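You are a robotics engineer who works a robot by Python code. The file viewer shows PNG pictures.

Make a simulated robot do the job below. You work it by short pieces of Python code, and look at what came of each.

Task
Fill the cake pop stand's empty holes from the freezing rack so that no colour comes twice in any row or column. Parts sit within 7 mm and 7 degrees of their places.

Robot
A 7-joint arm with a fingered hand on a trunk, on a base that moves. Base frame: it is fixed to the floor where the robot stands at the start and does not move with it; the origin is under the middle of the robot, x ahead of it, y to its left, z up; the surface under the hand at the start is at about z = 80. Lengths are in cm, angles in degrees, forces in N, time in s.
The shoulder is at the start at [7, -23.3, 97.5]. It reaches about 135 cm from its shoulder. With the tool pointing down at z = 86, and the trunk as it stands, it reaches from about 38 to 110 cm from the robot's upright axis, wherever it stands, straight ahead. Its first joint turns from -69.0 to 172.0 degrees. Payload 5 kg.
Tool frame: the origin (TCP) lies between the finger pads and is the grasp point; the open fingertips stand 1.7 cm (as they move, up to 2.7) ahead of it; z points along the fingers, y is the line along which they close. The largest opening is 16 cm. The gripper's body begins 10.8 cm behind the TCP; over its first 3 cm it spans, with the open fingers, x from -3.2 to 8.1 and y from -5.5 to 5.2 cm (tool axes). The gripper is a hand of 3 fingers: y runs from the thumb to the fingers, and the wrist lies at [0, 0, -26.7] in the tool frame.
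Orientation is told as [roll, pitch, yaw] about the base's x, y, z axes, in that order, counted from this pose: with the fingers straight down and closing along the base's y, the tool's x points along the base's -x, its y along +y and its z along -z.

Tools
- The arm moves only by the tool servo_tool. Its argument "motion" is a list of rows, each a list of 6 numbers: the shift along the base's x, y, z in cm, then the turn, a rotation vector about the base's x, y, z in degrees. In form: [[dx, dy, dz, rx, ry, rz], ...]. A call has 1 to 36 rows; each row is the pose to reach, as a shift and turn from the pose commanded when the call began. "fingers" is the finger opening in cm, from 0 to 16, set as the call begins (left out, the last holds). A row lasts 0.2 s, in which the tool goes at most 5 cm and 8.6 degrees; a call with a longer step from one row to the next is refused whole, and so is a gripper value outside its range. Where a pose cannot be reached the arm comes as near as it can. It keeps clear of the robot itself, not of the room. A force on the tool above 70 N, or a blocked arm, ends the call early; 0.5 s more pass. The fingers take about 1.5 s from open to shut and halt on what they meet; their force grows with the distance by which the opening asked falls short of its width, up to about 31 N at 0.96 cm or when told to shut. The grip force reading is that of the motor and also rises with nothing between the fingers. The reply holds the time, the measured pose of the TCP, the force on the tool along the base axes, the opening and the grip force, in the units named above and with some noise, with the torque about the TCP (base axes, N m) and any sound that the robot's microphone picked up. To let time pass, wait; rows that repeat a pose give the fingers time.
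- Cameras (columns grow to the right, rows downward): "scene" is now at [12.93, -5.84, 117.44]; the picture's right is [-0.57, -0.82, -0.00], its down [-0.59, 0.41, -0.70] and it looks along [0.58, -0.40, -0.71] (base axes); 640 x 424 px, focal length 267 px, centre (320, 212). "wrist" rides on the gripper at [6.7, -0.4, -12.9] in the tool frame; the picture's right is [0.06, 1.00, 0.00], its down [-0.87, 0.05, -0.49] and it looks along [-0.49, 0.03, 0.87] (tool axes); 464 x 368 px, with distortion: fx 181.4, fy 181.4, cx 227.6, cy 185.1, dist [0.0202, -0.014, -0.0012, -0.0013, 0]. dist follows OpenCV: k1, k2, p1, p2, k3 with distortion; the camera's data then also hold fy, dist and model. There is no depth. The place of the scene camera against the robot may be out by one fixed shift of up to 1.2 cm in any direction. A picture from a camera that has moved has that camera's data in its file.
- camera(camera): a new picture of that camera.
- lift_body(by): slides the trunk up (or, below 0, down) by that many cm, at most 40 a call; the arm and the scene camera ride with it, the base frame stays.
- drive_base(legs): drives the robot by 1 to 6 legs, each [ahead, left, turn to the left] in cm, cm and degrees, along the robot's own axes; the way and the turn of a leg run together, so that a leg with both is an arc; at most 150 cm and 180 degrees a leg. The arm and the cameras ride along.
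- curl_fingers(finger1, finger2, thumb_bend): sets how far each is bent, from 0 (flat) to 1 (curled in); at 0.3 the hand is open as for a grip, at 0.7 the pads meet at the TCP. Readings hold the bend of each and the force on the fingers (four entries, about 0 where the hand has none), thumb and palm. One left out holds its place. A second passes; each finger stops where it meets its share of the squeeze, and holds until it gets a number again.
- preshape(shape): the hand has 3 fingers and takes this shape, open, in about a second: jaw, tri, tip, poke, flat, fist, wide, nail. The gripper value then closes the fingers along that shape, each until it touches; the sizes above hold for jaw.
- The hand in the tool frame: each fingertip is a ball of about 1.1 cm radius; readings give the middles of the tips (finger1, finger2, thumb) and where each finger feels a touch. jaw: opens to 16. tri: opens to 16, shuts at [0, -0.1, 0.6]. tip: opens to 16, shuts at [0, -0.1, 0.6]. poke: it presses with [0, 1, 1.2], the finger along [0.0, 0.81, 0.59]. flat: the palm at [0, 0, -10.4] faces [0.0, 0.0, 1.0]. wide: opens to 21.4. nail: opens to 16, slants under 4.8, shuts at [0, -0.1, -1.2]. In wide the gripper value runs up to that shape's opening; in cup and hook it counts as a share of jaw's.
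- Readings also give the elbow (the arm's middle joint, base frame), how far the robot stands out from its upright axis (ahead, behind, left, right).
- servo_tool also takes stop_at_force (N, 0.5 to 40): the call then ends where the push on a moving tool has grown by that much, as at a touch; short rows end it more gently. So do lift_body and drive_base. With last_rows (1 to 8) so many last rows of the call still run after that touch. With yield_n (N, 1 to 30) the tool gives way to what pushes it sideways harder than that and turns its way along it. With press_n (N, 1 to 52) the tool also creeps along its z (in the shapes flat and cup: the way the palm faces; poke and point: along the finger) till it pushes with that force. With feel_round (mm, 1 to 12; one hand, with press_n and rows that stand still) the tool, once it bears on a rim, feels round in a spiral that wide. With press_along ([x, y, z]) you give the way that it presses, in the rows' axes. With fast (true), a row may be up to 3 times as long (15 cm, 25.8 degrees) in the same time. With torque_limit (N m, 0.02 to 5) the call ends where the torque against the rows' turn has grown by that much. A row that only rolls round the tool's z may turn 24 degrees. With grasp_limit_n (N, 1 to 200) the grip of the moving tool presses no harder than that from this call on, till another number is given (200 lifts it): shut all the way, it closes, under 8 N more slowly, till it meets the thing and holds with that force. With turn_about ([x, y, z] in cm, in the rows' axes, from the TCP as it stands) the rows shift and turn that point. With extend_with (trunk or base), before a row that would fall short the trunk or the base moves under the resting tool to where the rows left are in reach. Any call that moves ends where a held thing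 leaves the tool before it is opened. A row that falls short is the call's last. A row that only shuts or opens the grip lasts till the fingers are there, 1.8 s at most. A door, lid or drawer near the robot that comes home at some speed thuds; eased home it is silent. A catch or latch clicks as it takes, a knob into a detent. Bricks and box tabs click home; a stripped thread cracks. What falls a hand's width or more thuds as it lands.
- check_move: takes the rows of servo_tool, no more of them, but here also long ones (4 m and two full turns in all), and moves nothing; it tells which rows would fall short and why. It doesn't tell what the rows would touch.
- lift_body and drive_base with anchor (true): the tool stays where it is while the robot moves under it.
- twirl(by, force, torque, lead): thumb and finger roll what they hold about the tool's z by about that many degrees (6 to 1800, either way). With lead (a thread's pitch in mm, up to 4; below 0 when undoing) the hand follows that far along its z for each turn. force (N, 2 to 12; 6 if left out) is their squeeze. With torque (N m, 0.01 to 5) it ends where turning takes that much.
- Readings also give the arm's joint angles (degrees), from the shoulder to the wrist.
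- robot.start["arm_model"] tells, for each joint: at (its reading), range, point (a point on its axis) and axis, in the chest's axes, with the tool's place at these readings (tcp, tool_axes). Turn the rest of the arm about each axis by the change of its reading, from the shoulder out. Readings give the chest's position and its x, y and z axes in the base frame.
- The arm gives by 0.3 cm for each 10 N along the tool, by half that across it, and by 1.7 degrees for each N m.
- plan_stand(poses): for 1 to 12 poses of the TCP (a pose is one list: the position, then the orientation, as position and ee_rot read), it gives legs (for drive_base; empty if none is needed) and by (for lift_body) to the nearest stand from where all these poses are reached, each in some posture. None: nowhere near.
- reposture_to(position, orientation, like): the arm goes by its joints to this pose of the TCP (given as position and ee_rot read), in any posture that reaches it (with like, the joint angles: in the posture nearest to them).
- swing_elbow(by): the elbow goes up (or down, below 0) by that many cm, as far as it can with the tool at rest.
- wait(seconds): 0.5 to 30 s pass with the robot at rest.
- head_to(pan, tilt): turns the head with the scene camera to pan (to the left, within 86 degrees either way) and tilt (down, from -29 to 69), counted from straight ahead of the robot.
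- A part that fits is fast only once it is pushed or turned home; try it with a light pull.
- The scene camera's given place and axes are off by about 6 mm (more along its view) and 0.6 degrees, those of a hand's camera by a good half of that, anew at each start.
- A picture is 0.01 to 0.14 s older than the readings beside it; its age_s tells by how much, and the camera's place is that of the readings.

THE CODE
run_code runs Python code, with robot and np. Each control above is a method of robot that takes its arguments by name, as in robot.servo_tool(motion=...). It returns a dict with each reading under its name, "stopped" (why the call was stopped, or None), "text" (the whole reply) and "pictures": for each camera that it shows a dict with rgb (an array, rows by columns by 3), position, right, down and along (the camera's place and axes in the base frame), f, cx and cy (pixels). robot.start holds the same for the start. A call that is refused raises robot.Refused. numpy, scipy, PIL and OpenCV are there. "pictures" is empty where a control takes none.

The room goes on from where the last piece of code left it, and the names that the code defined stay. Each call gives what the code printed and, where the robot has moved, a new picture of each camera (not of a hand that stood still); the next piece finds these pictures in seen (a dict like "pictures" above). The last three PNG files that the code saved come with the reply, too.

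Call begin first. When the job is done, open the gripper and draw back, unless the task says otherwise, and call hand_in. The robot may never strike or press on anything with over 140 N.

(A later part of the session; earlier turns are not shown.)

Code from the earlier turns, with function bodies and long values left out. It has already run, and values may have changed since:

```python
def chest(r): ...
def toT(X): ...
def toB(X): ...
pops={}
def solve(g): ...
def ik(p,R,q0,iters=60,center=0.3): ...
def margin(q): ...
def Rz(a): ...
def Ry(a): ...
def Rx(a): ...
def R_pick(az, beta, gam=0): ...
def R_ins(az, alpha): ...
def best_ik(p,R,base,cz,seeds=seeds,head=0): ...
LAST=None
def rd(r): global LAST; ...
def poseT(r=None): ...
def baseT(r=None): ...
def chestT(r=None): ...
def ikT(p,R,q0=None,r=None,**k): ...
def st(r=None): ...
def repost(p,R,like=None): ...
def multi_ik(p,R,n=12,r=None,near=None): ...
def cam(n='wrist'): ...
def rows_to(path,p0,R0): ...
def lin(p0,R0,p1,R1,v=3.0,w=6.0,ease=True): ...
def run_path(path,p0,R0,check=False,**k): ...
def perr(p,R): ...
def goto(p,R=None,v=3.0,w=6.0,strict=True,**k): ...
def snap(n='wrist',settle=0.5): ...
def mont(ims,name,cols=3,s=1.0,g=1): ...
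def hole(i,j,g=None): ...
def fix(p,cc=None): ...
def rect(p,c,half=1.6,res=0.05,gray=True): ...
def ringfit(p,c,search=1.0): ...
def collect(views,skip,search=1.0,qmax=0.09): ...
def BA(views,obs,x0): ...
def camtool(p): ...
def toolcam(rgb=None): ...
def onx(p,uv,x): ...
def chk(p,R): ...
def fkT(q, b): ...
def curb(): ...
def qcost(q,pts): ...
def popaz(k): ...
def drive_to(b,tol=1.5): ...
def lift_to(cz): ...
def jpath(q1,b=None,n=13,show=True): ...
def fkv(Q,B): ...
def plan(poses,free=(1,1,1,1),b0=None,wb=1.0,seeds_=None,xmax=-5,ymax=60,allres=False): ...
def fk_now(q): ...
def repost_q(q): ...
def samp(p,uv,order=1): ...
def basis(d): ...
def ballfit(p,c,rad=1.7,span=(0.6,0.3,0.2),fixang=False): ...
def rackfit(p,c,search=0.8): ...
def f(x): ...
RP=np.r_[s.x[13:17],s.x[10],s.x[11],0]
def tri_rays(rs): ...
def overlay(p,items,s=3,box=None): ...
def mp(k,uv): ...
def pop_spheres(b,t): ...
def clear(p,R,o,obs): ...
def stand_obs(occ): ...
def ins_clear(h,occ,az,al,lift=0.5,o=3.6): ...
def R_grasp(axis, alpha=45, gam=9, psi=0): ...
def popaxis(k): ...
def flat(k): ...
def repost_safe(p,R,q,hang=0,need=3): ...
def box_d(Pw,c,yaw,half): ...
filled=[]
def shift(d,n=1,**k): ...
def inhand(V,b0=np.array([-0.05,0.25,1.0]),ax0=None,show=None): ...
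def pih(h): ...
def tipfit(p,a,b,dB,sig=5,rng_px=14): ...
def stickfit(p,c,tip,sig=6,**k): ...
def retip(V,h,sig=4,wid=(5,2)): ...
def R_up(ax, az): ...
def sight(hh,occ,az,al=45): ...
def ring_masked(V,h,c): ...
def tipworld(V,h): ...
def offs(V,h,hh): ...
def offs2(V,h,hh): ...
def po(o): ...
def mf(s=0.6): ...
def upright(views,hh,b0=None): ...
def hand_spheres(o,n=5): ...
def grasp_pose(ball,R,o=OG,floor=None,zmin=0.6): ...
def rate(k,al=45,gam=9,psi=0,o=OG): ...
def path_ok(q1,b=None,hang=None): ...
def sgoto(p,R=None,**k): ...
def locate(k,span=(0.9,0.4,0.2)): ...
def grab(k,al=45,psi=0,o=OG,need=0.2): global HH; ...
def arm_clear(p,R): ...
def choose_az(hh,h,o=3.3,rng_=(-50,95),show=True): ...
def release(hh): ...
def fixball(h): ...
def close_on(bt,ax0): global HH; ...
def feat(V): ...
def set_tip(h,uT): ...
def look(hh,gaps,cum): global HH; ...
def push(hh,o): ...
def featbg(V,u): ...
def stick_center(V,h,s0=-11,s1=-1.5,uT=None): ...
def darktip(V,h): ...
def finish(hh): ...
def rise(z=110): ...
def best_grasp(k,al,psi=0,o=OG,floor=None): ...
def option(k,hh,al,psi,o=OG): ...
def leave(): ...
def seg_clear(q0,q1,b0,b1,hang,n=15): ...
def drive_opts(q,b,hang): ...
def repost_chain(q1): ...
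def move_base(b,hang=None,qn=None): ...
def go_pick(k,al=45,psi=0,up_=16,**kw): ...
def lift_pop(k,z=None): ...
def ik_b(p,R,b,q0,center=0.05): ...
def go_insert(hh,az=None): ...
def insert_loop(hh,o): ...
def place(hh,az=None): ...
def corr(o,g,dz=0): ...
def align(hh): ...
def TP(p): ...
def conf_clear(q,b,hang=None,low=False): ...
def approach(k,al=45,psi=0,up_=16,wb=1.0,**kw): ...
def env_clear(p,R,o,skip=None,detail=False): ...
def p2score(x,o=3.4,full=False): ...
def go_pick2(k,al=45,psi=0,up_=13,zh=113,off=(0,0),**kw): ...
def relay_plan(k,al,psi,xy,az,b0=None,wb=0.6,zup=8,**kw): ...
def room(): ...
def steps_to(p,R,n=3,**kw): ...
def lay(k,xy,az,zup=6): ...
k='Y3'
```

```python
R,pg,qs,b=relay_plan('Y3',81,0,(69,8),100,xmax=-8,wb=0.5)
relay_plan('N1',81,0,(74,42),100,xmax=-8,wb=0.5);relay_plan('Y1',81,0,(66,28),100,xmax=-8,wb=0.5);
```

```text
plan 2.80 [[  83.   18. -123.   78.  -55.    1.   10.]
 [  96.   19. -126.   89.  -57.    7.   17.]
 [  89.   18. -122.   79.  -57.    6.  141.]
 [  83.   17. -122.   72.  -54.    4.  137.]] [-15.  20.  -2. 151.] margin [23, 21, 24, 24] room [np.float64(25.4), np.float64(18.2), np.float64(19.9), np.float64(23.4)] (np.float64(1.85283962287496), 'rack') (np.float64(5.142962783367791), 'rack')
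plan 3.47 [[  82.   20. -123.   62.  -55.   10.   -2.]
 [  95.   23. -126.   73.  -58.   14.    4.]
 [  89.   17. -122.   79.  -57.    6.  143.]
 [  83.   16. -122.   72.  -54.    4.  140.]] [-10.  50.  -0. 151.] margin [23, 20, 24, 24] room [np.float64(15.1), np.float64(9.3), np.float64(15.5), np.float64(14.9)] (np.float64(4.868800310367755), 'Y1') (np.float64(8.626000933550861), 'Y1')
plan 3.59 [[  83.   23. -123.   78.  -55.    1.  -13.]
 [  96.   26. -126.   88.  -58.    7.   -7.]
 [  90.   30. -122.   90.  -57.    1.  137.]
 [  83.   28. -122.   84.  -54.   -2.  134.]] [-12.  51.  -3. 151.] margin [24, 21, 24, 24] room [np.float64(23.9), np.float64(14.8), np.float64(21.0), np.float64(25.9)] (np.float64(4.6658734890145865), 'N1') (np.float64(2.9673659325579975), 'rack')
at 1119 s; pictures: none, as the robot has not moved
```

```python
def relay(k,xy,az,psi=0,**kw):
    R,pg,qs,b=relay_plan(k,81,psi,xy,az,**kw)
    ph=np.r_[min(pg[0],66),pg[1],108.];q,e=ik_b(ph,R,b,qs[1],0.1)
    move_base(b,None,q);repost_safe(ph,R,q,need=2)
    sgoto(np.r_[ph[:2],96],R);steps_to(pg+[0,0,7],R,2,fingers=5.5)
    locate(k);grab(k,81,psi);return lay(k,xy,az)
relay('Y3',(69,8),100,xmax=-8,wb=0.5);st()
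```

```text
plan 2.80 [[  83.   18. -123.   78.  -55.    1.   10.]
 [  96.   19. -126.   89.  -57.    7.   17.]
 [  89.   18. -122.   79.  -57.    6.  141.]
 [  83.   17. -122.   72.  -54.    4.  137.]] [-15.  20.  -2. 151.] margin [23, 21, 24, 24] room [np.float64(25.4), np.float64(18.2), np.float64(19.9), np.float64(23.4)] (np.float64(1.85283962287496), 'rack') (np.float64(5.142962783367791), 'rack')
transit 0 0 9.0 11.8 12.3
 at [64.82  8.26 92.54] room 20.4 [  94.   19. -124.   87.  -58.    5.   16.]
 at [64.99  8.26 89.13] room 22.3 [  91.   18. -126.   85.  -56.    4.   15.]
locate Y3 [64.6   8.49 81.57] moved [-0.05 -0.02  0.02] R 1.50 L 9.60 n 58 30
clear (np.float64(1.8229864052386349), 'rack') bt [-0.1  0.3  0.6]
fine [ 0.09  0.02 -0.85] 66
touch at -0.32 [[0.86, 3.16, 1.94], None, None] [1.0, 0.0, 0.1, 0.0, 0.1, 0.1]
grip 2.26 [3.1, 1.7, 0.0, 0.0, 5.2, 0.1] [[0.98, 1.52, 0.5], [-1.04, 1.46, 0.46], [0.04, -1.3, 0.35]]
B [-0.25  0.51  0.55] T [9.27 0.29 1.21] uv [237.88  29.42] al 86.0 R 1.55 nb 47 inl 30 g 6.6
heights 80.74007542936074 81.28895610027496
B [-0.18  0.51  0.54] T [9.45 0.32 2.08] uv [237.88  29.42] al 80.9 R 1.55 nb 47 inl 30 g 6.6
room 20.4
down to 0.05 True [-0.26  0.49  1.3 ]
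locate Y3 [68.86  8.05 81.57] moved [-0.14  0.05  0.  ] R 1.53 L 9.61 n 56 30
t 1157.9 p [68.63  8.02 89.02] z [-0.    0.02 -1.  ] x [-0.18  0.98  0.02] q [  79.   22. -101.   77.  -72.   -7.  132.] F [-0.14  0.28  0.  ] op 5.32 0.0 stop None
at 1158 s; pictures: scene, wrist, grip.png, loc.png
```

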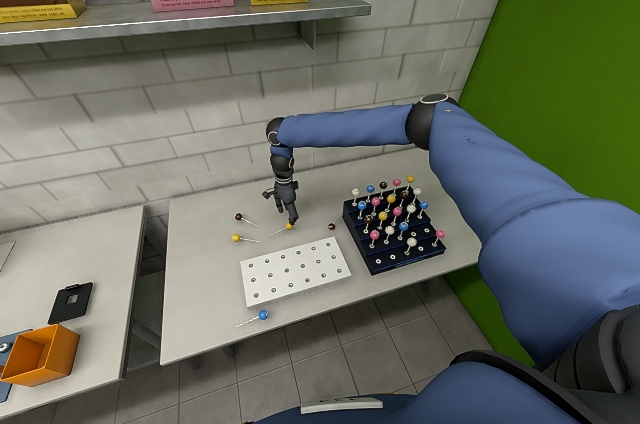

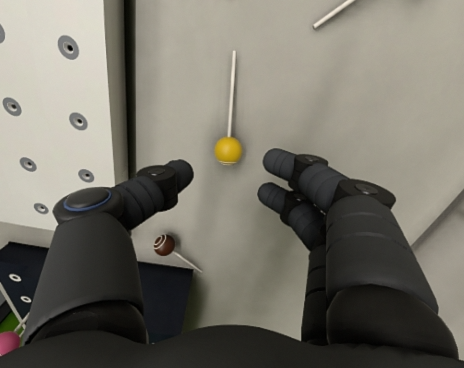

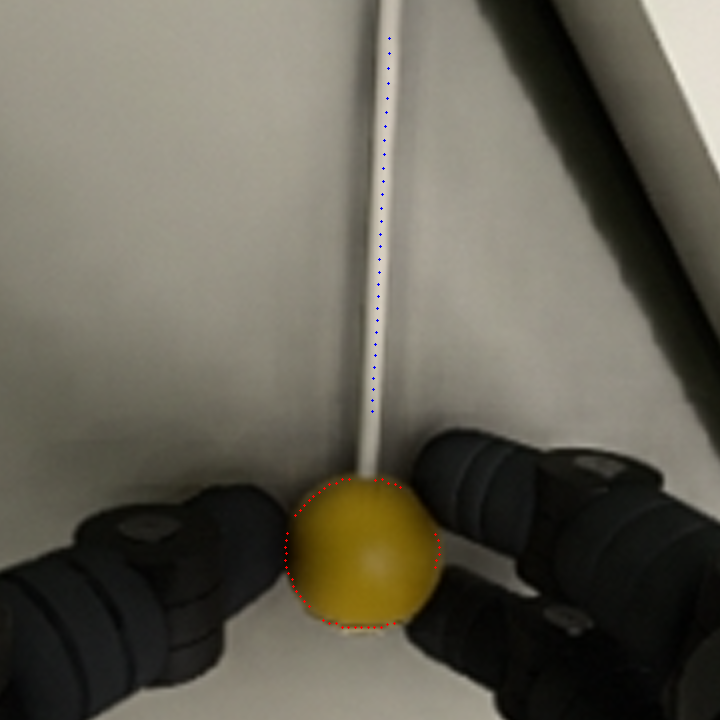

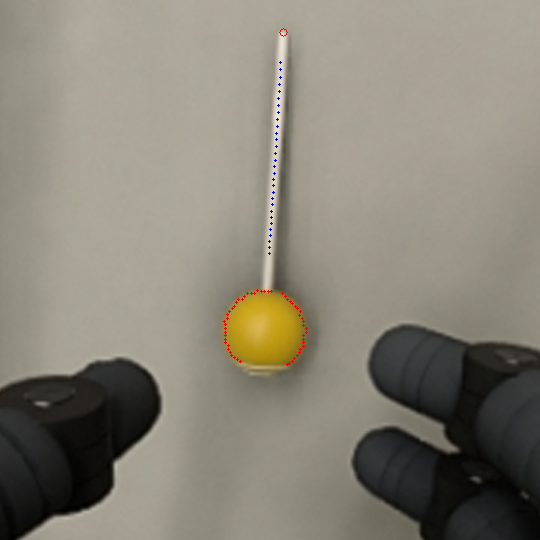

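```python
sgoto([64,12,108]);k='N1';relay(k,(74,43),100,xmax=-8,wb=0.5)
sgoto([64,36,108]);k='Y1';relay(k,(68,27),100,xmax=-8,wb=0.8);st()
```

```text
plan 3.48 [[  82.   20. -123.   62.  -55.   10.   -2.]
 [  95.   23. -126.   73.  -58.   14.    4.]
 [  89.   16. -122.   79.  -57.    6.  143.]
 [  83.   14. -122.   72.  -54.    4.  140.]] [-10.  51.  -1. 151.] margin [23, 20, 24, 24] room [np.float64(15.1), np.float64(9.3), np.float64(15.4), np.float64(13.9)] (np.float64(4.868800310367755), 'Y1') (np.float64(9.600637606407354), 'Y1')
transit 0 0 9.0 6.5 6.5
 at [72.89 27.8  92.52] room 14.8 [  94.   27. -124.   86.  -59.    6.    9.]
 at [80.4  27.88 89.25] room 13.9 [  91.   21. -126.   71.  -58.   12.    3.]
locate N1 [79.9  28.03 81.57] moved [-0.11 -0.08  0.02] R 1.47 L 9.65 n 55 30
clear (np.float64(4.786456313595888), 'Y1') bt [-0.1  0.3  0.6]
fine [ 0.03  0.11 -0.69] 62
touch at -0.29 None [0.1, 0.3, 0.0, 0.0, 0.0, 0.0]
grip 2.16 [3.0, 1.4, 0.0, 0.0, 4.6, 0.0] [[1.08, 1.43, 0.51], [-0.97, 1.37, 0.53], [0.09, -1.36, 0.41]]
B [-0.05  0.46  0.65] T [9.47 0.22 1.27] uv [236.9   25.22] al 86.2 R 1.53 nb 55 inl 30 g 8.6
heights 80.764111899292 81.27210670810169
B [-0.08  0.46  0.64] T [9.59 0.23 1.82] uv [236.9   25.22] al 83.0 R 1.53 nb 55 inl 30 g 8.6
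room 15.3
down to 0.00 True [0.35 0.05 0.58]
locate N1 [73.85 43.03 81.57] moved [-0.15  0.03  0.  ] R 1.47 L 9.62 n 55 30
plan 3.44 [[  83.   26. -123.   83.  -55.   -2.  -13.]
 [  97.   28. -126.   93.  -58.    4.   -6.]
 [  90.   32. -122.   91.  -57.   -0.  135.]
 [  83.   30. -122.   85.  -53.   -2.  132.]] [ -8.  54.  -4. 151.] margin [24, 21, 24, 24] room [np.float64(23.2), np.float64(14.5), np.float64(19.6), np.float64(24.5)] (np.float64(6.228520014958045), 'rack') (np.float64(4.642529900641581), 'rack')
transit 0 0 9.0 10.3 10.1
 at [67.6  29.86 92.57] room 17.6 [  93.   32. -123.   96.  -60.   -1.   -6.]
 at [69.32 29.81 89.25] room 18.6 [  92.   30. -125.   92.  -57.    0.   -8.]
locate Y1 [68.73 30.07 81.57] moved [-0.23 -0.01  0.02] R 1.49 L 9.57 n 56 30
clear (np.float64(6.006176550166262), 'rack') bt [-0.1  0.3  0.6]
fine [-0.19 -0.25 -0.68] 57
touch at -0.27 [None, [-2.12, 2.91, 1.85], None] [0.0, 0.8, 0.1, 0.0, 0.1, 0.0]
grip 2.28 [1.6, 2.4, 0.0, 0.1, 4.4, 0.0] [[0.93, 1.51, 0.48], [-0.96, 1.55, 0.53], [0.05, -1.35, 0.36]]
B [-0.35  0.65  0.49] T [9.18 0.46 1.16] uv [240.54  31.51] al 85.9 R 1.62 nb 40 inl 30 g 8.0
heights 80.78552500949566 81.32765819776628
B [-0.19  0.65  0.52] T [9.4  0.51 2.28] uv [240.54  31.51] al 79.6 R 1.62 nb 40 inl 30 g 8.0
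room 22.2
down to 0.14 True [ 0.31  0.05 -0.3 ]
locate Y1 [67.91 27.11 81.57] moved [-0.09  0.11  0.  ] R 1.52 L 9.62 n 58 30
t 1243.3 p [67.32 27.17 88.95] z [-0.    0.01 -1.  ] x [-0.17  0.99  0.01] q [  78.   39. -101.   93.  -71.  -10.  131.] F [-0.49  0.36 -1.4 ] op 5.4 0.1 stop None
at 1243 s; pictures: scene, wrist, grip.png, loc.png
```

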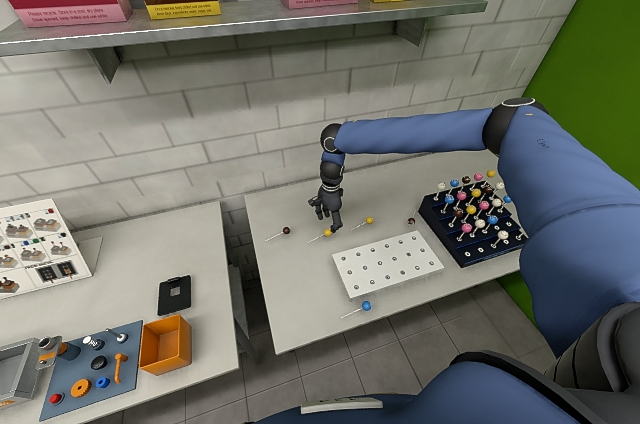

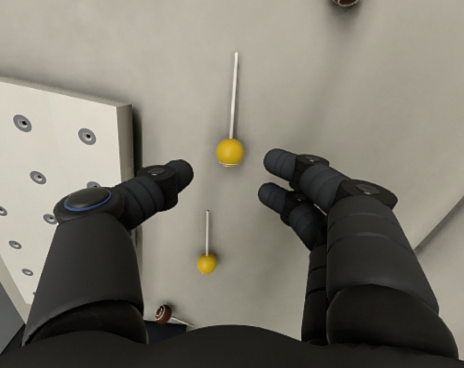

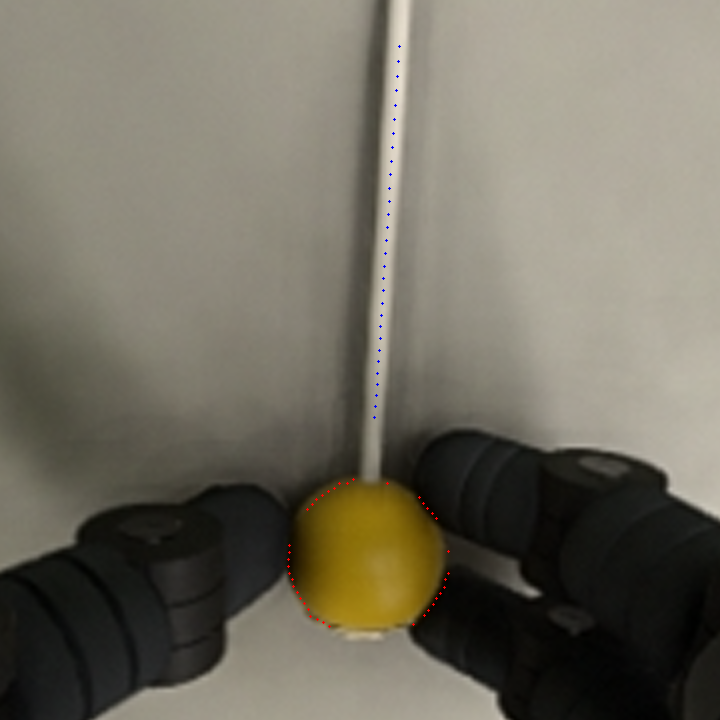

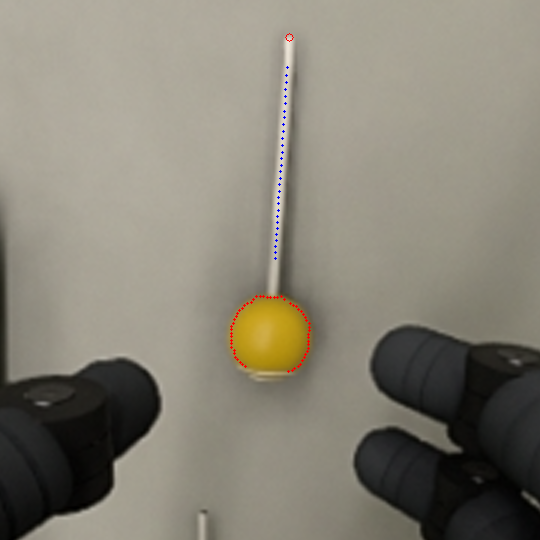

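```python
k='Y1';option(k,(1,3),47,5)
sgoto([64,28,108]);go_pick(k,47,5,up_=16,wb=0.6);grab(k,47,5);lift_pop(k);rise(113);place((1,3))
```

```text
Y1 (1, 3) 47 5 pick 3.25 rack bz 1.07 arm 23.0 az 30 clear 1.30 sight 1.40
plan 0.20 [ 56.  55. -86.  83. -46.  16. 104.] [ -6.  58.   0. 151.] margin 29 room 20.9 high 11.9 clear (np.float64(3.2513917691573386), 'rack') elbow [ 28.71 -13.49 139.23]
transit 0 0 9.0 8.6 8.5
locate Y1 [67.94 27.08 81.57] moved [ 0.03 -0.03  0.  ] R 1.53 L 9.80 n 56 30
clear (np.float64(3.287323988320157), 'rack') bt [-0.1   0.3   1.07]
fine [ 0.03  0.08 -0.84] 59
touch at 0.06 None [0.0, 0.0, 0.0, 0.1, 0.1, 0.0]
grip 2.16 [1.8, 2.8, 0.0, 0.0, 4.7, 0.1] [[0.97, 1.38, 0.77], [-1.01, 1.4, 0.76], [-0.05, -1.41, 0.64]]
B [-0.13  0.43  1.01] T [ 6.96 -0.15  7.38] uv [227.76  77.33] al 48.1 R 1.56 nb 44 inl 30 g 5.3
heights 80.37702713828824 81.58804754615147
B [-0.11  0.43  1.01] T [ 6.96 -0.15  7.69] uv [227.76  77.33] al 46.7 R 1.56 nb 44 inl 30 g 5.3
az 30 clear 1.32 sight 1.39
plan 0.14 [ 21.  61. -27.  81. -43.   3. -35.] [-34.  25.  -3. 151.] margin 29
transit 0 0 9.0 11.9 12.5
 d [-0.2  -0.08 -1.94] e 0.00 q 0.05 n 2 wd 4.7 jump [0.36 0.78] ax [0.01 0.01]
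 d [-0.09 -0.04 -1.76] e -0.03 q 0.05 n 2 wd 4.6 jump [ 0.05 -0.02] ax [0.01 0.01]
 d [ 0.09 -0.   -1.55] e 0.01 q 0.05 n 1 wd 4.6 jump [-0.01  0.03] ax [0.01 0.01]
 d [ 0.04 -0.02 -1.55] e 0.01 q 0.05 n 2 wd 4.6 jump [0.02 0.01] ax [0.01 0.01]
 depth 0.90 [-0.05 -0.18 -0.57] False
 depth 2.57 [0.01 0.06 0.97] True
stands (1, 3) (array([0.21, 0.29, 6.91]), array([0.04, 0.08, 0.06]))
at 1307 s; pictures: scene, wrist, al.png, in.png, out.png
```

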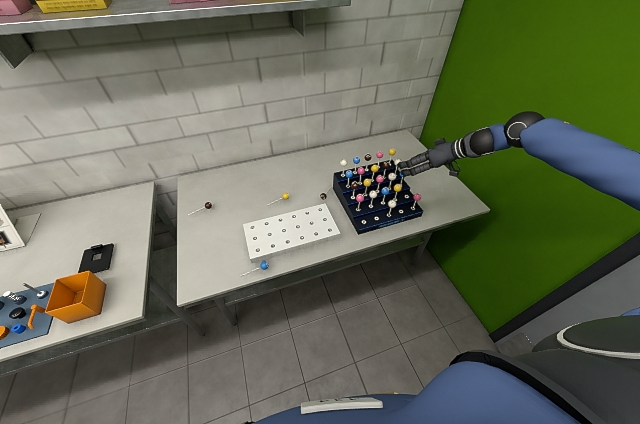

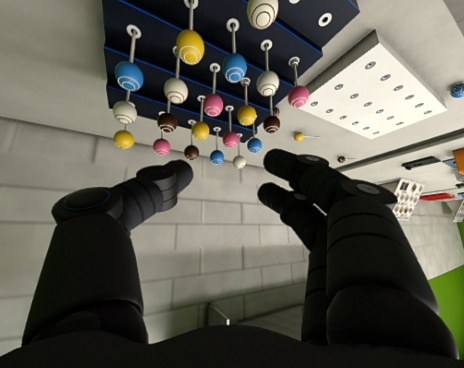

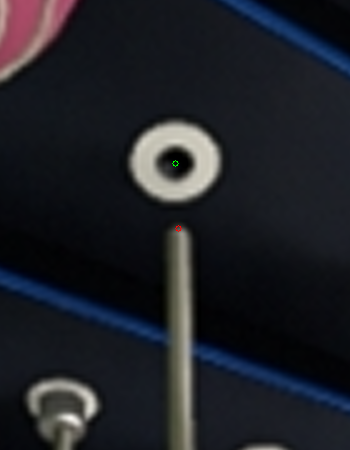

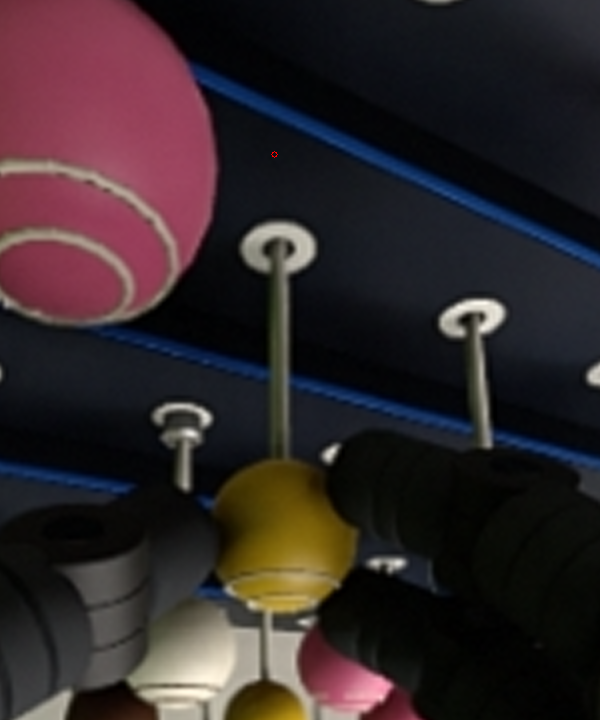

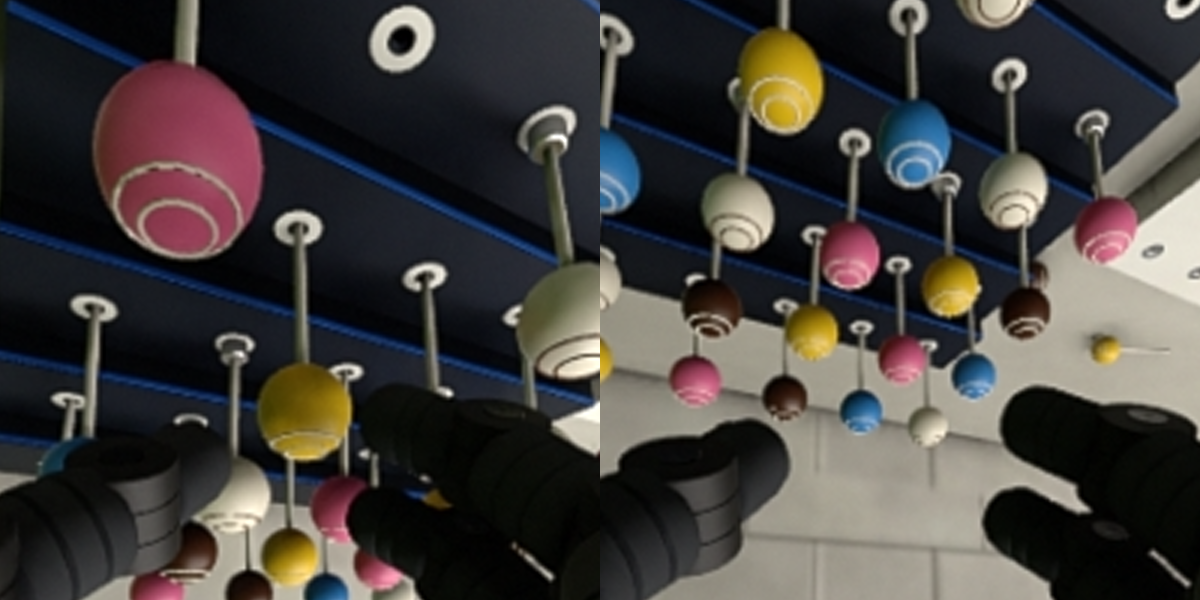

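```python
leave()
for al,psi in ((45,10),(48,10),(45,20),(48,0),(48,-15)): option('N3',(1,4),al,psi)
for al,psi in ((45,10),): option('N1',(1,4),al,psi)
filled+= [(1,4),(0,0)]
for al,psi in ((45,-20),(45,-10),(48,-20),(45,0)): option('N3',(0,1),al,psi)
filled.remove((1,4));filled.remove((0,0))
```

```text
N3 (1, 4) 45 10 pick -0.25 rack bz 1.15 arm 20.3 az 30 clear 0.98 sight 1.17
N3 (1, 4) 48 10 pick -0.14 rack bz 1.10 arm 19.6 az 30 clear 0.83 sight 1.17
N3 (1, 4) 45 20 pick -0.75 rack bz 1.19 arm 21.6 az 35 clear 1.30 sight 1.21
N3 (1, 4) 48 0 pick 0.46 rack bz 1.08 arm 18.5 az 75 clear 0.57 sight 4.49
N3 (1, 4) 48 -15 pick 1.35 rack bz 1.06 arm 16.7 az 70 clear 0.54 sight 4.55
N1 (1, 4) 45 10 pick 11.60 rack bz 1.12 arm 37.1 az 30 clear 0.98 sight 1.17
N3 (0, 1) 45 -20 pick 1.48 rack bz 1.11 arm 16.6 az 40 clear 1.09 sight 2.20
N3 (0, 1) 45 -10 pick 0.92 rack bz 1.11 arm 17.8 az 55 clear 0.88 sight 1.29
N3 (0, 1) 48 -20 pick 1.63 rack bz 1.08 arm 16.1 az 45 clear 1.12 sight 1.80
N3 (0, 1) 45 0 pick 0.33 rack bz 1.13 arm 19.1 az 60 clear 0.68 sight 1.25
at 1311 s; pictures: scene, wrist
```

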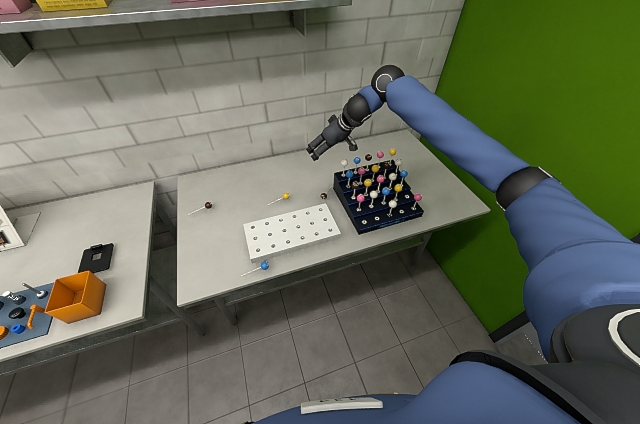

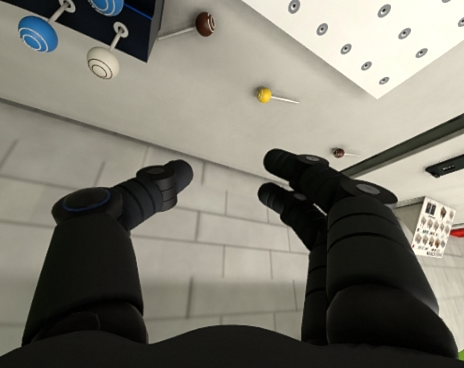

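```python
k='N1';option(k,(1,4),45,16)
go_pick(k,45,16,up_=16,wb=0.6);grab(k,45,16);lift_pop(k);rise(113);place((1,4))
```

```text
N1 (1, 4) 45 16 pick 11.50 rack bz 1.14 arm 36.7 az 30 clear 1.27 sight 0.92
plan 0.25 [ 64.  17. -83.  53. -47.  12. 117.] [-24.  34.   1. 145.] margin 29 room 20.5 high 11.9 clear (np.float64(11.495990266590583), 'rack') elbow [ 34.8   -6.33 129.97]
transit 0 0 9.0 13.1 11.6
locate N1 [73.9  43.02 81.57] moved [ 0.05 -0.    0.  ] R 1.46 L 9.66 n 57 30
clear (np.float64(11.53209272524538), 'rack') bt [-0.1   0.3   1.14]
fine [ 0.21  0.28 -0.94] 54
touch at 0.05 [None, None, [-0.73, -3.67, 1.91]] [0.0, 0.0, 0.0, 0.1, 1.9, 0.0]
grip 2.15 [2.4, 2.6, 0.0, 0.2, 5.0, 0.0] [[1.09, 1.59, 0.8], [-1.05, 1.56, 0.88], [0.03, -1.23, 0.63]]
B [-0.07  0.57  1.03] T [ 6.42 -1.58  7.7 ] uv [212.76  82.71] al 45.7 R 1.45 nb 49 inl 30 g 5.9
heights 80.43548344778435 81.7912425631504
B [-0.13  0.57  0.98] T [ 6.42 -1.59  7.88] uv [212.76  82.71] al 45.0 R 1.45 nb 49 inl 30 g 5.9
az 30 clear 1.31 sight 0.87
plan 0.16 [ 34.  62. -43.  72. -43.   9. -22.] [-36.  24.  -4. 151.] margin 29
transit 0 0 9.0 7.1 14.6
 d [ 0.09 -0.05 -1.84] e 0.00 q 0.05 n 1 wd 4.7 jump [ 0.78 -1.34] ax [-0.02  0.  ]
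 d [-0.02 -0.01 -1.7 ] e 0.02 q 0.05 n 2 wd 4.7 jump [0.03 0.02] ax [-0.  0.]
 d [-0.04 -0.02 -1.56] e 0.03 q 0.05 n 1 wd 4.6 jump [0.02 0.01] ax [-0.  0.]
 depth 0.76 [-0.25  0.01 -0.15] False
 depth 2.65 [-0.11  0.15  0.57] True
stands (1, 4) (array([-0.39, -0.11,  7.44]), array([0.04, 0.13, 0.17]))
at 1369 s; pictures: scene, wrist, al.png, in.png, out.png
```

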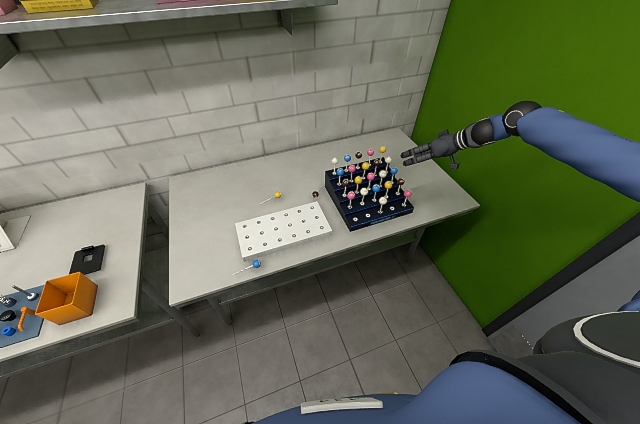

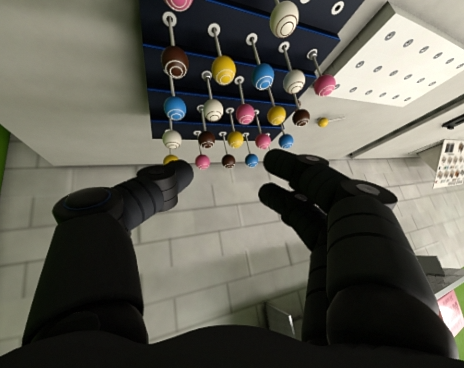

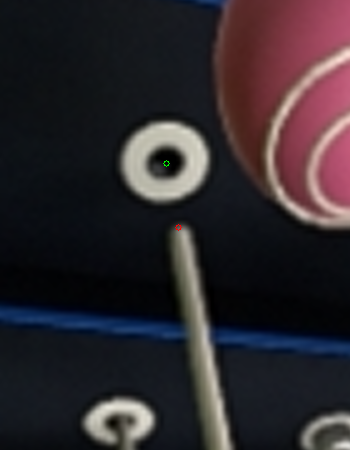

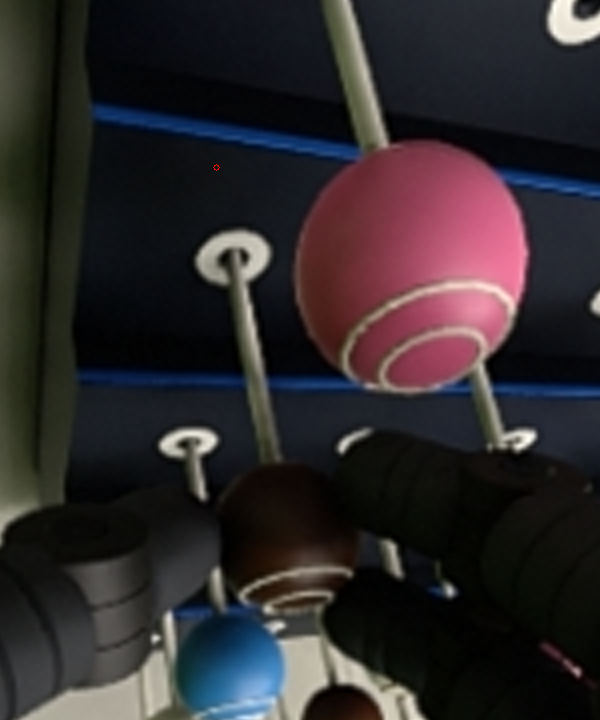

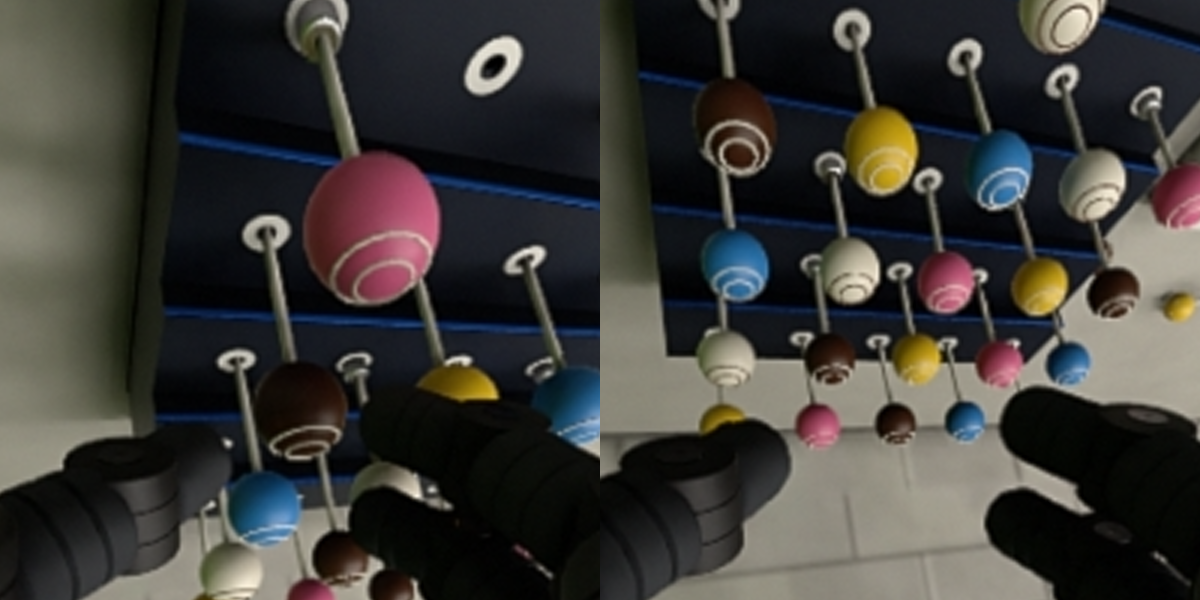

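```python
leave();k='N3';option(k,(0,1),48,-20)
go_pick2(k,48,-20,up_=22,off=(0,4),wb=0.6,ymax=75);st()
```

```text
N3 (0, 1) 48 -20 pick 1.63 rack bz 1.08 arm 16.1 az 45 clear 1.12 sight 1.80
plan 0.36 [  78.   30. -122.   58.  -41.  -22. -124.] [-38.  41.  -2. 151.] margin 24 room 29.1 high 4.9 clear (np.float64(1.632493541642614), 'rack') elbow [ 14.07 -14.75 153.79]
high [  98.   37. -114.   77.  -65.  -23. -118.] 18 4.882757971297416
transit 0 0 9.0 13.1 13.9
t 1381.9 p [ 62.83  -8.18 104.32] z [ 0.43 -0.35 -0.83] x [ 0.78 -0.31  0.54] q [  92.   39. -114.   75.  -59.  -25. -123.] F [-0.85 -0.28  0.1 ] op 5.48 0.1 stop None
locate N3 [62.9  -8.89 81.57] moved [ 0.02 -0.18  0.02] R 1.46 L 9.61 n 58 30
t 1384.3 p [61.21 -7.04 88.99] z [ 0.43 -0.35 -0.83] x [ 0.79 -0.3   0.54] q [  82.   36. -117.   68.  -48.  -28. -124.] F [0.   0.14 0.2 ] op 5.48 0.1 stop None
at 1384 s; pictures: scene, wrist, loc.png
```

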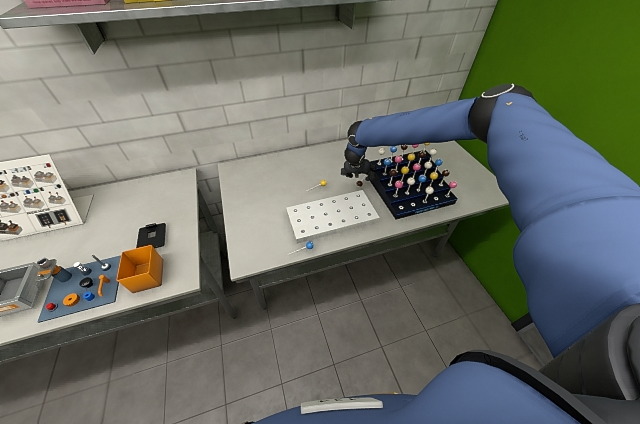

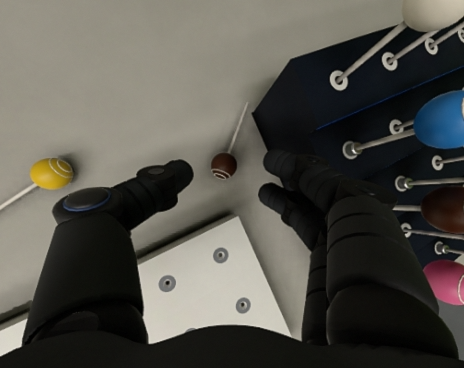

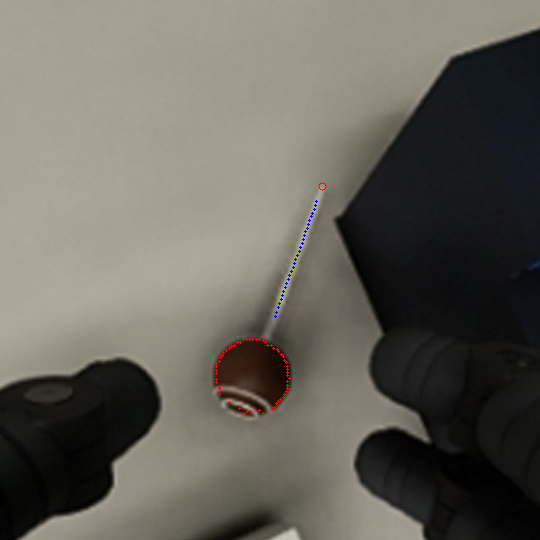

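```python
grab(k,48,-20)
shift([0.3,0.5,2],4);shift([1,3,5],3);sgoto(poseT()[0]+[0,6,8]);ff=LAST['finger forces'];assert min(ff[0],ff[1],ff[4])>0.5;del pops[k]
sgoto([62,12,106]);rise(113);place((0,1))
```

```text
clear (np.float64(1.7429295727933667), 'rack') bt [-0.1   0.3   1.05]
fine [ 0.07 -0.19 -0.83] 52
touch at -0.09 [None, None, [-0.63, -3.65, 1.78]] [0.1, 0.0, 0.0, 0.0, 0.7, 0.0]
grip 2.24 [1.4, 2.8, 0.0, 0.1, 4.1, 0.0] [[0.95, 1.62, 0.95], [-1.05, 1.7, 0.77], [-0.09, -1.19, 0.68]]
B [-0.1   0.56  1.02] T [6.58 2.93 7.42] uv [259.22  84.39] al 47.9 R 1.34 nb 34 inl 30 g 3.5
heights 80.21144006496633 81.5966605888523
B [-0.19  0.56  0.92] T [6.58 2.95 7.52] uv [259.22  84.39] al 47.4 R 1.34 nb 34 inl 30 g 3.5
az -50 clear 1.21 sight 5.78
plan 0.46 [  83.   61. -122.   86.  -32.  -45.   44.] [-39.  53.  -4. 151.] margin 24
transit 0 0 9.0 21.2 13.5
 d [-0.01  0.03 -1.99] e 0.00 q 0.04 n 2 wd 4.6 jump [-0.29  0.42] ax [0. 0.]
 d [ 0.   -0.02 -1.76] e 0.01 q 0.05 n 2 wd 4.6 jump [0.04 0.01] ax [0. 0.]
 d [ 0.01  0.02 -1.56] e -0.04 q 0.04 n 2 wd 4.6 jump [0.   0.01] ax [0. 0.]
 depth 0.82 [-0.02  0.19 -0.21] False
 depth 2.89 [ 0.13 -0.27  1.08] True
stands (0, 1) (array([ 0.18, -0.2 ,  6.9 ]), array([0.02, 0.12, 0.13]))
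at 1433 s; pictures: scene, wrist, al.png, in.png, out.png
```

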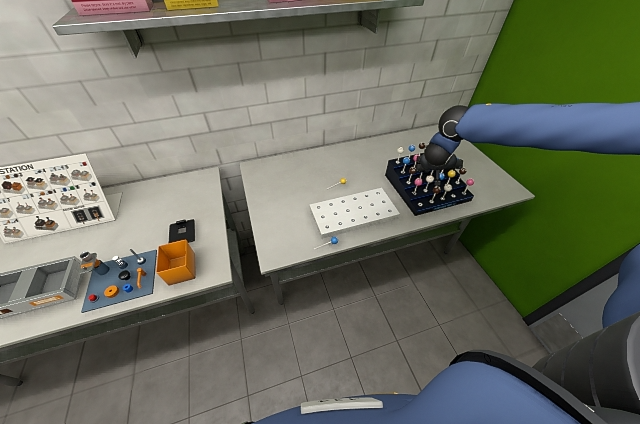

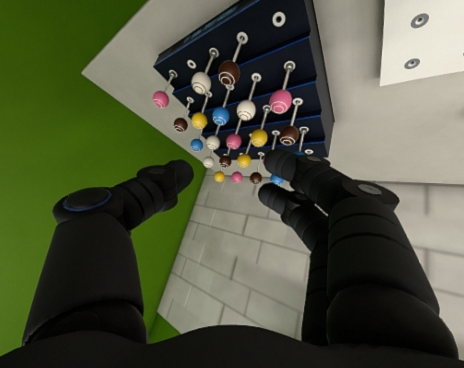

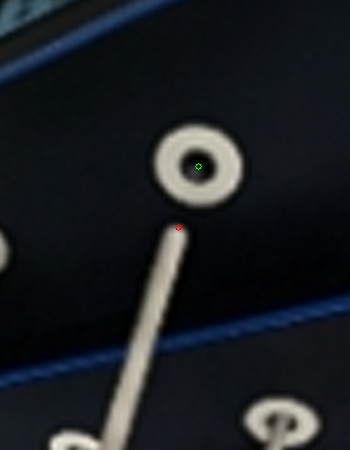

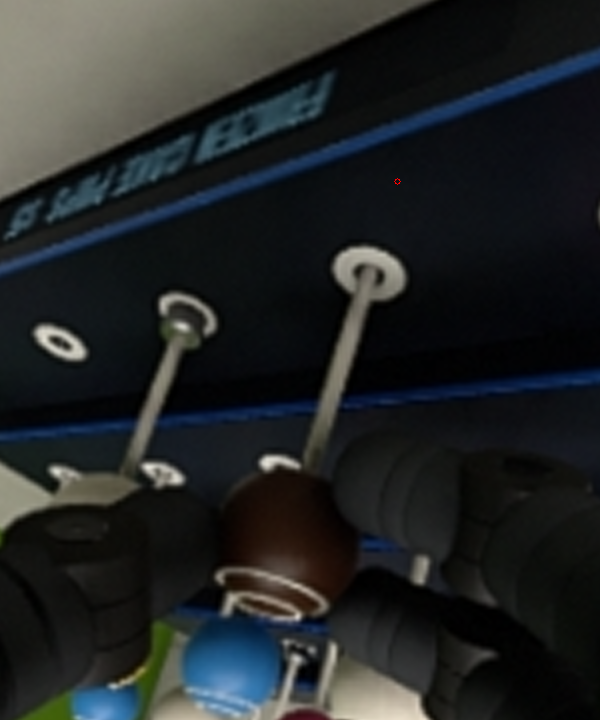

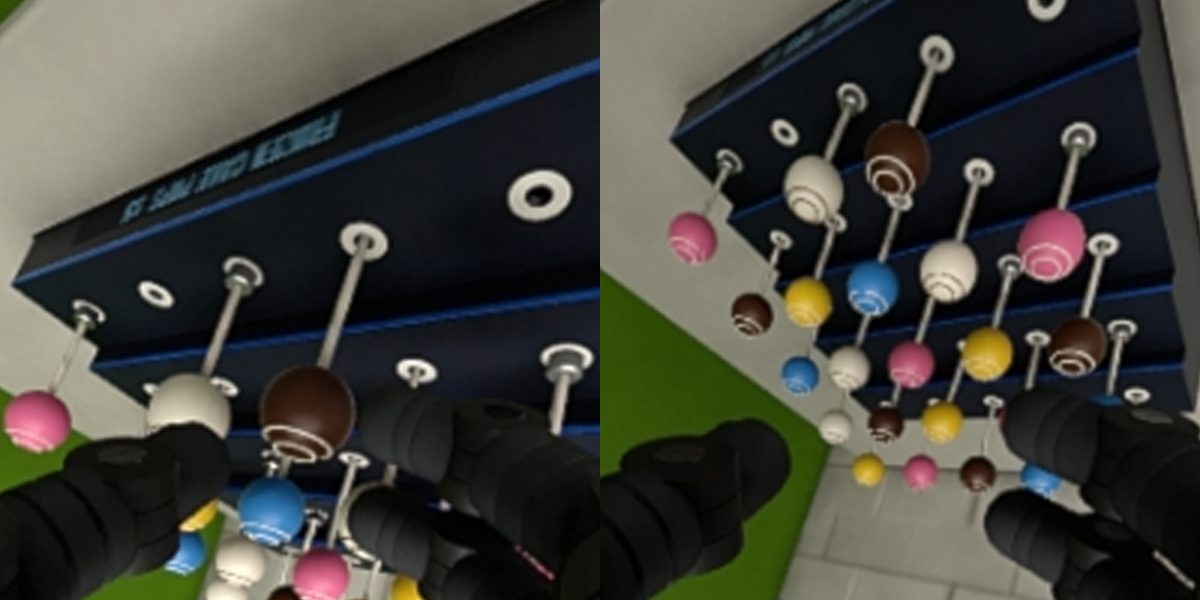

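```python
leave();k='Y3'
for al,psi in ((47,0),(47,15),(50,10)): option(k,(0,0),al,psi)
go_pick2(k,48,10,up_=18,wb=0.6);grab(k,48,10);lift_pop(k);rise(113);place((0,0))
```

```text
Y3 (0, 0) 47 0 pick 4.04 rack bz 1.06 arm 10.4 az -40 clear 1.20 sight 5.78
Y3 (0, 0) 47 15 pick 3.21 rack bz 1.11 arm 9.3 az -25 clear 1.31 sight 5.78
Y3 (0, 0) 50 10 pick 3.58 rack bz 1.04 arm 10.8 az -30 clear 1.31 sight 5.78
plan 0.27 [  72.   39. -101.   54.  -46.   34.  105.] [-25.  40.   1. 147.] margin 29 room 18.6 high 13.9 clear (np.float64(3.461374692529673), 'rack') elbow [ 23.65 -21.24 141.6 ]
high [  93.   49. -101.   73.  -59.   34.  115.] 18 13.75970556291459
transit 0 0 9.0 7.3 7.3
t 1447.7 p [ 68.45   7.63 100.49] z [ 0.08  0.59 -0.81] x [-0.16  0.81  0.57] q [  86.   48. -101.   72.  -54.   31.  114.] F [ 1.34 -1.21 -0.3 ] op 5.54 0.1 stop None
locate Y3 [68.81  8.05 81.57] moved [-0.05  0.    0.  ] R 1.52 L 9.69 n 59 30
clear (np.float64(3.436935144616612), 'rack') bt [-0.1   0.3   1.08]
fine [ 0.01 -0.1  -0.81] 57
touch at -0.04 None [0.0, 0.1, 0.0, 0.0, 0.1, 0.1]
grip 2.27 [2.2, 2.4, 0.0, 0.0, 4.8, 0.0] [[1.0, 1.5, 0.74], [-0.97, 1.53, 0.82], [0.11, -1.27, 0.7]]
B [-0.13  0.51  1.01] T [ 6.92 -0.78  7.31] uv [221.03  77.18] al 48.7 R 1.54 nb 47 inl 30 g 6.4
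heights 80.36242891736698 81.62054607783571
B [-0.12  0.51  1.  ] T [ 6.93 -0.79  7.61] uv [221.03  77.18] al 47.3 R 1.54 nb 47 inl 30 g 6.4
az -30 clear 1.32 sight 5.78
plan 0.46 [ 20.  63. -37.  91. -21. -44.  15.] [-40.  54.  -3. 151.] margin 31
transit 0 0 9.0 10.9 13.7
 d [-0.01 -0.16 -1.83] e 0.00 q 0.05 n 0 wd 4.8 jump [ 1.04 -0.76] ax [0.   0.02]
 d [-0.04 -0.08 -1.69] e -0.03 q 0.05 n 0 wd 4.8 jump [ 0.07 -0.02] ax [0.   0.02]
 d [ 0.02 -0.02 -1.57] e -0.09 q 0.05 n 0 wd 4.7 jump [0.03 0.03] ax [0.   0.02]
 depth 0.73 [-0.14 -0.04 -0.52] False
 depth 2.69 [-0.42  0.    1.22] True
stands (0, 0) (array([ 0.04, -0.22,  6.97]), array([0.02, 0.01, 0.03]))
at 1501 s; pictures: scene, wrist, al.png, in.png, out.png
```

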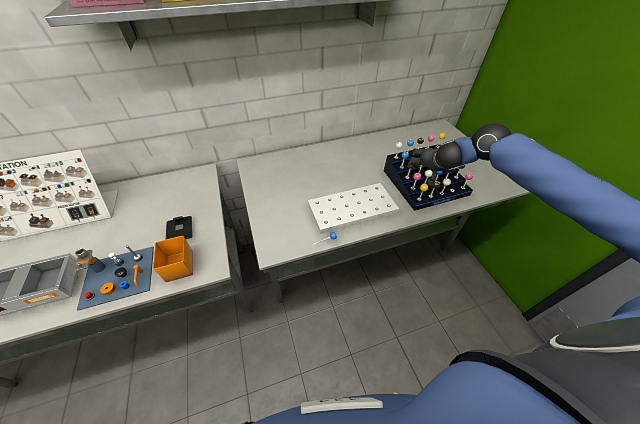

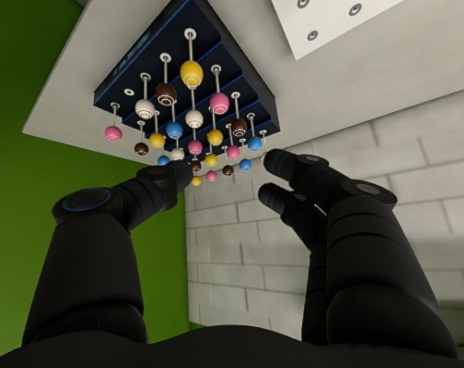

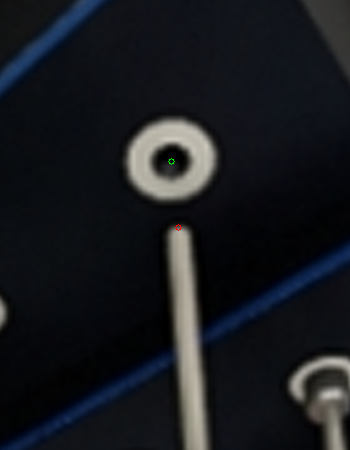

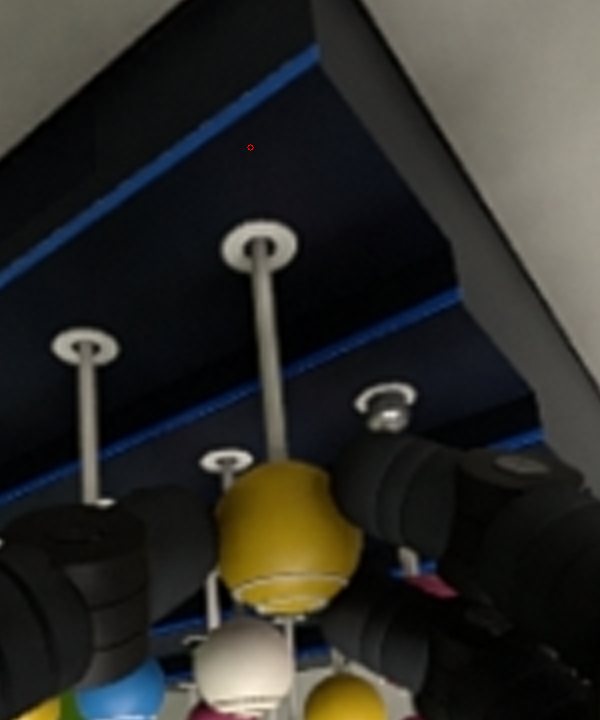

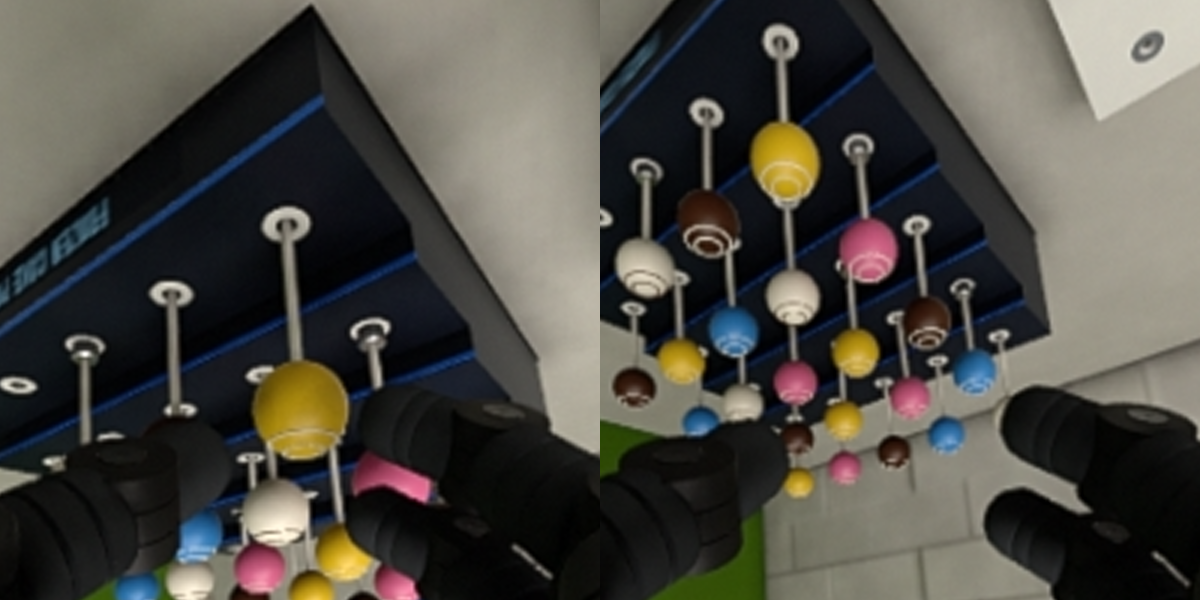

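```python
leave();k='B4';own=pop_spheres(pops[k]['ball'],pops[k]['tip'])[2:]
for al in (81,65,50):
    out=[]
    for psi in range(-180,180,15):
        R,pg,bt=best_grasp(k,al,psi,3.6);out.append('%d:%.1f/%.1f/%.2f'%(psi,min(env_clear(pg+[0,0,dz],R,3.6,k)[0] for dz in (0,1.5)),clear(pg,R,2.2,own),bt[2]))
    print(al,' '.join(out))
print(pops[k],RP)
```

```text
81 -180:-1.5/0.8/0.60 -165:-1.4/0.3/0.60 -150:-1.3/-0.3/0.60 -135:-0.8/-0.8/0.60 -120:-0.0/-0.8/0.60 -105:0.9/-0.3/0.60 -90:0.9/0.2/0.60 -75:0.1/-0.2/0.60 -60:-0.6/-0.7/0.60 -45:-1.1/-0.9/0.60 -30:-1.3/-0.4/0.60 -15:-1.4/0.2/0.60 0:-1.2/0.7/0.60 15:-1.3/1.3/0.60 30:-1.4/1.2/0.60 45:-1.4/0.6/0.60 60:-1.0/-0.0/0.60 75:-0.4/-0.6/0.60 90:0.3/-0.8/0.60 105:1.2/-0.4/0.60 120:0.2/0.2/0.60 135:-0.6/0.7/0.60 150:-1.2/1.3/0.60 165:-1.4/1.3/0.60
65 -180:-1.7/1.1/0.84 -165:-1.5/0.6/0.83 -150:-1.3/0.2/0.84 -135:-0.7/0.0/0.87 -120:0.2/0.1/0.93 -105:1.0/0.1/1.17 -90:1.0/0.6/1.38 -75:-0.9/0.2/1.08 -60:-1.2/0.0/0.85 -45:-1.4/-0.1/0.81 -30:-1.4/0.1/0.78 -15:-1.4/0.5/0.77 0:-1.1/1.0/0.78 15:-0.7/1.4/0.82 30:-0.6/1.4/0.87 45:-0.4/1.0/1.00 60:-1.3/0.9/1.37 75:-0.7/0.5/1.29 90:0.2/0.5/1.25 105:1.2/0.5/1.29 120:1.0/1.0/1.37 135:-1.6/1.2/1.11 150:-1.6/1.6/0.96 165:-1.7/1.5/0.88
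50 -180:-1.8/1.5/1.17 -165:-1.7/1.2/1.16 -150:-1.3/1.0/1.16 -135:-0.8/0.9/1.21 -120:0.0/1.1/1.61 -105:0.9/1.5/2.13 -90:1.1/1.9/2.35 -75:-0.7/1.5/2.01 -60:-1.3/1.0/1.47 -45:-1.5/0.8/1.08 -30:-1.5/0.9/1.04 -15:-1.5/1.1/1.04 0:-1.1/1.4/1.04 15:-0.7/1.8/1.08 30:-0.2/1.8/1.14 45:-0.2/1.9/1.61 60:-1.6/2.0/2.16 75:-1.0/1.8/2.03 90:0.1/1.8/1.98 105:1.1/1.8/2.03 120:1.7/2.1/2.16 135:-1.5/2.1/1.79 150:-2.0/2.0/1.30 165:-1.9/1.9/1.22
{'ball': array([34.8 , 24.35, 81.55]), 'tip': array([34.02, 33.72, 80.2 ])} [41.36 25.49 83.3   1.23  5.98  5.98  0.  ]
at 1505 s; pictures: scene, wrist
```

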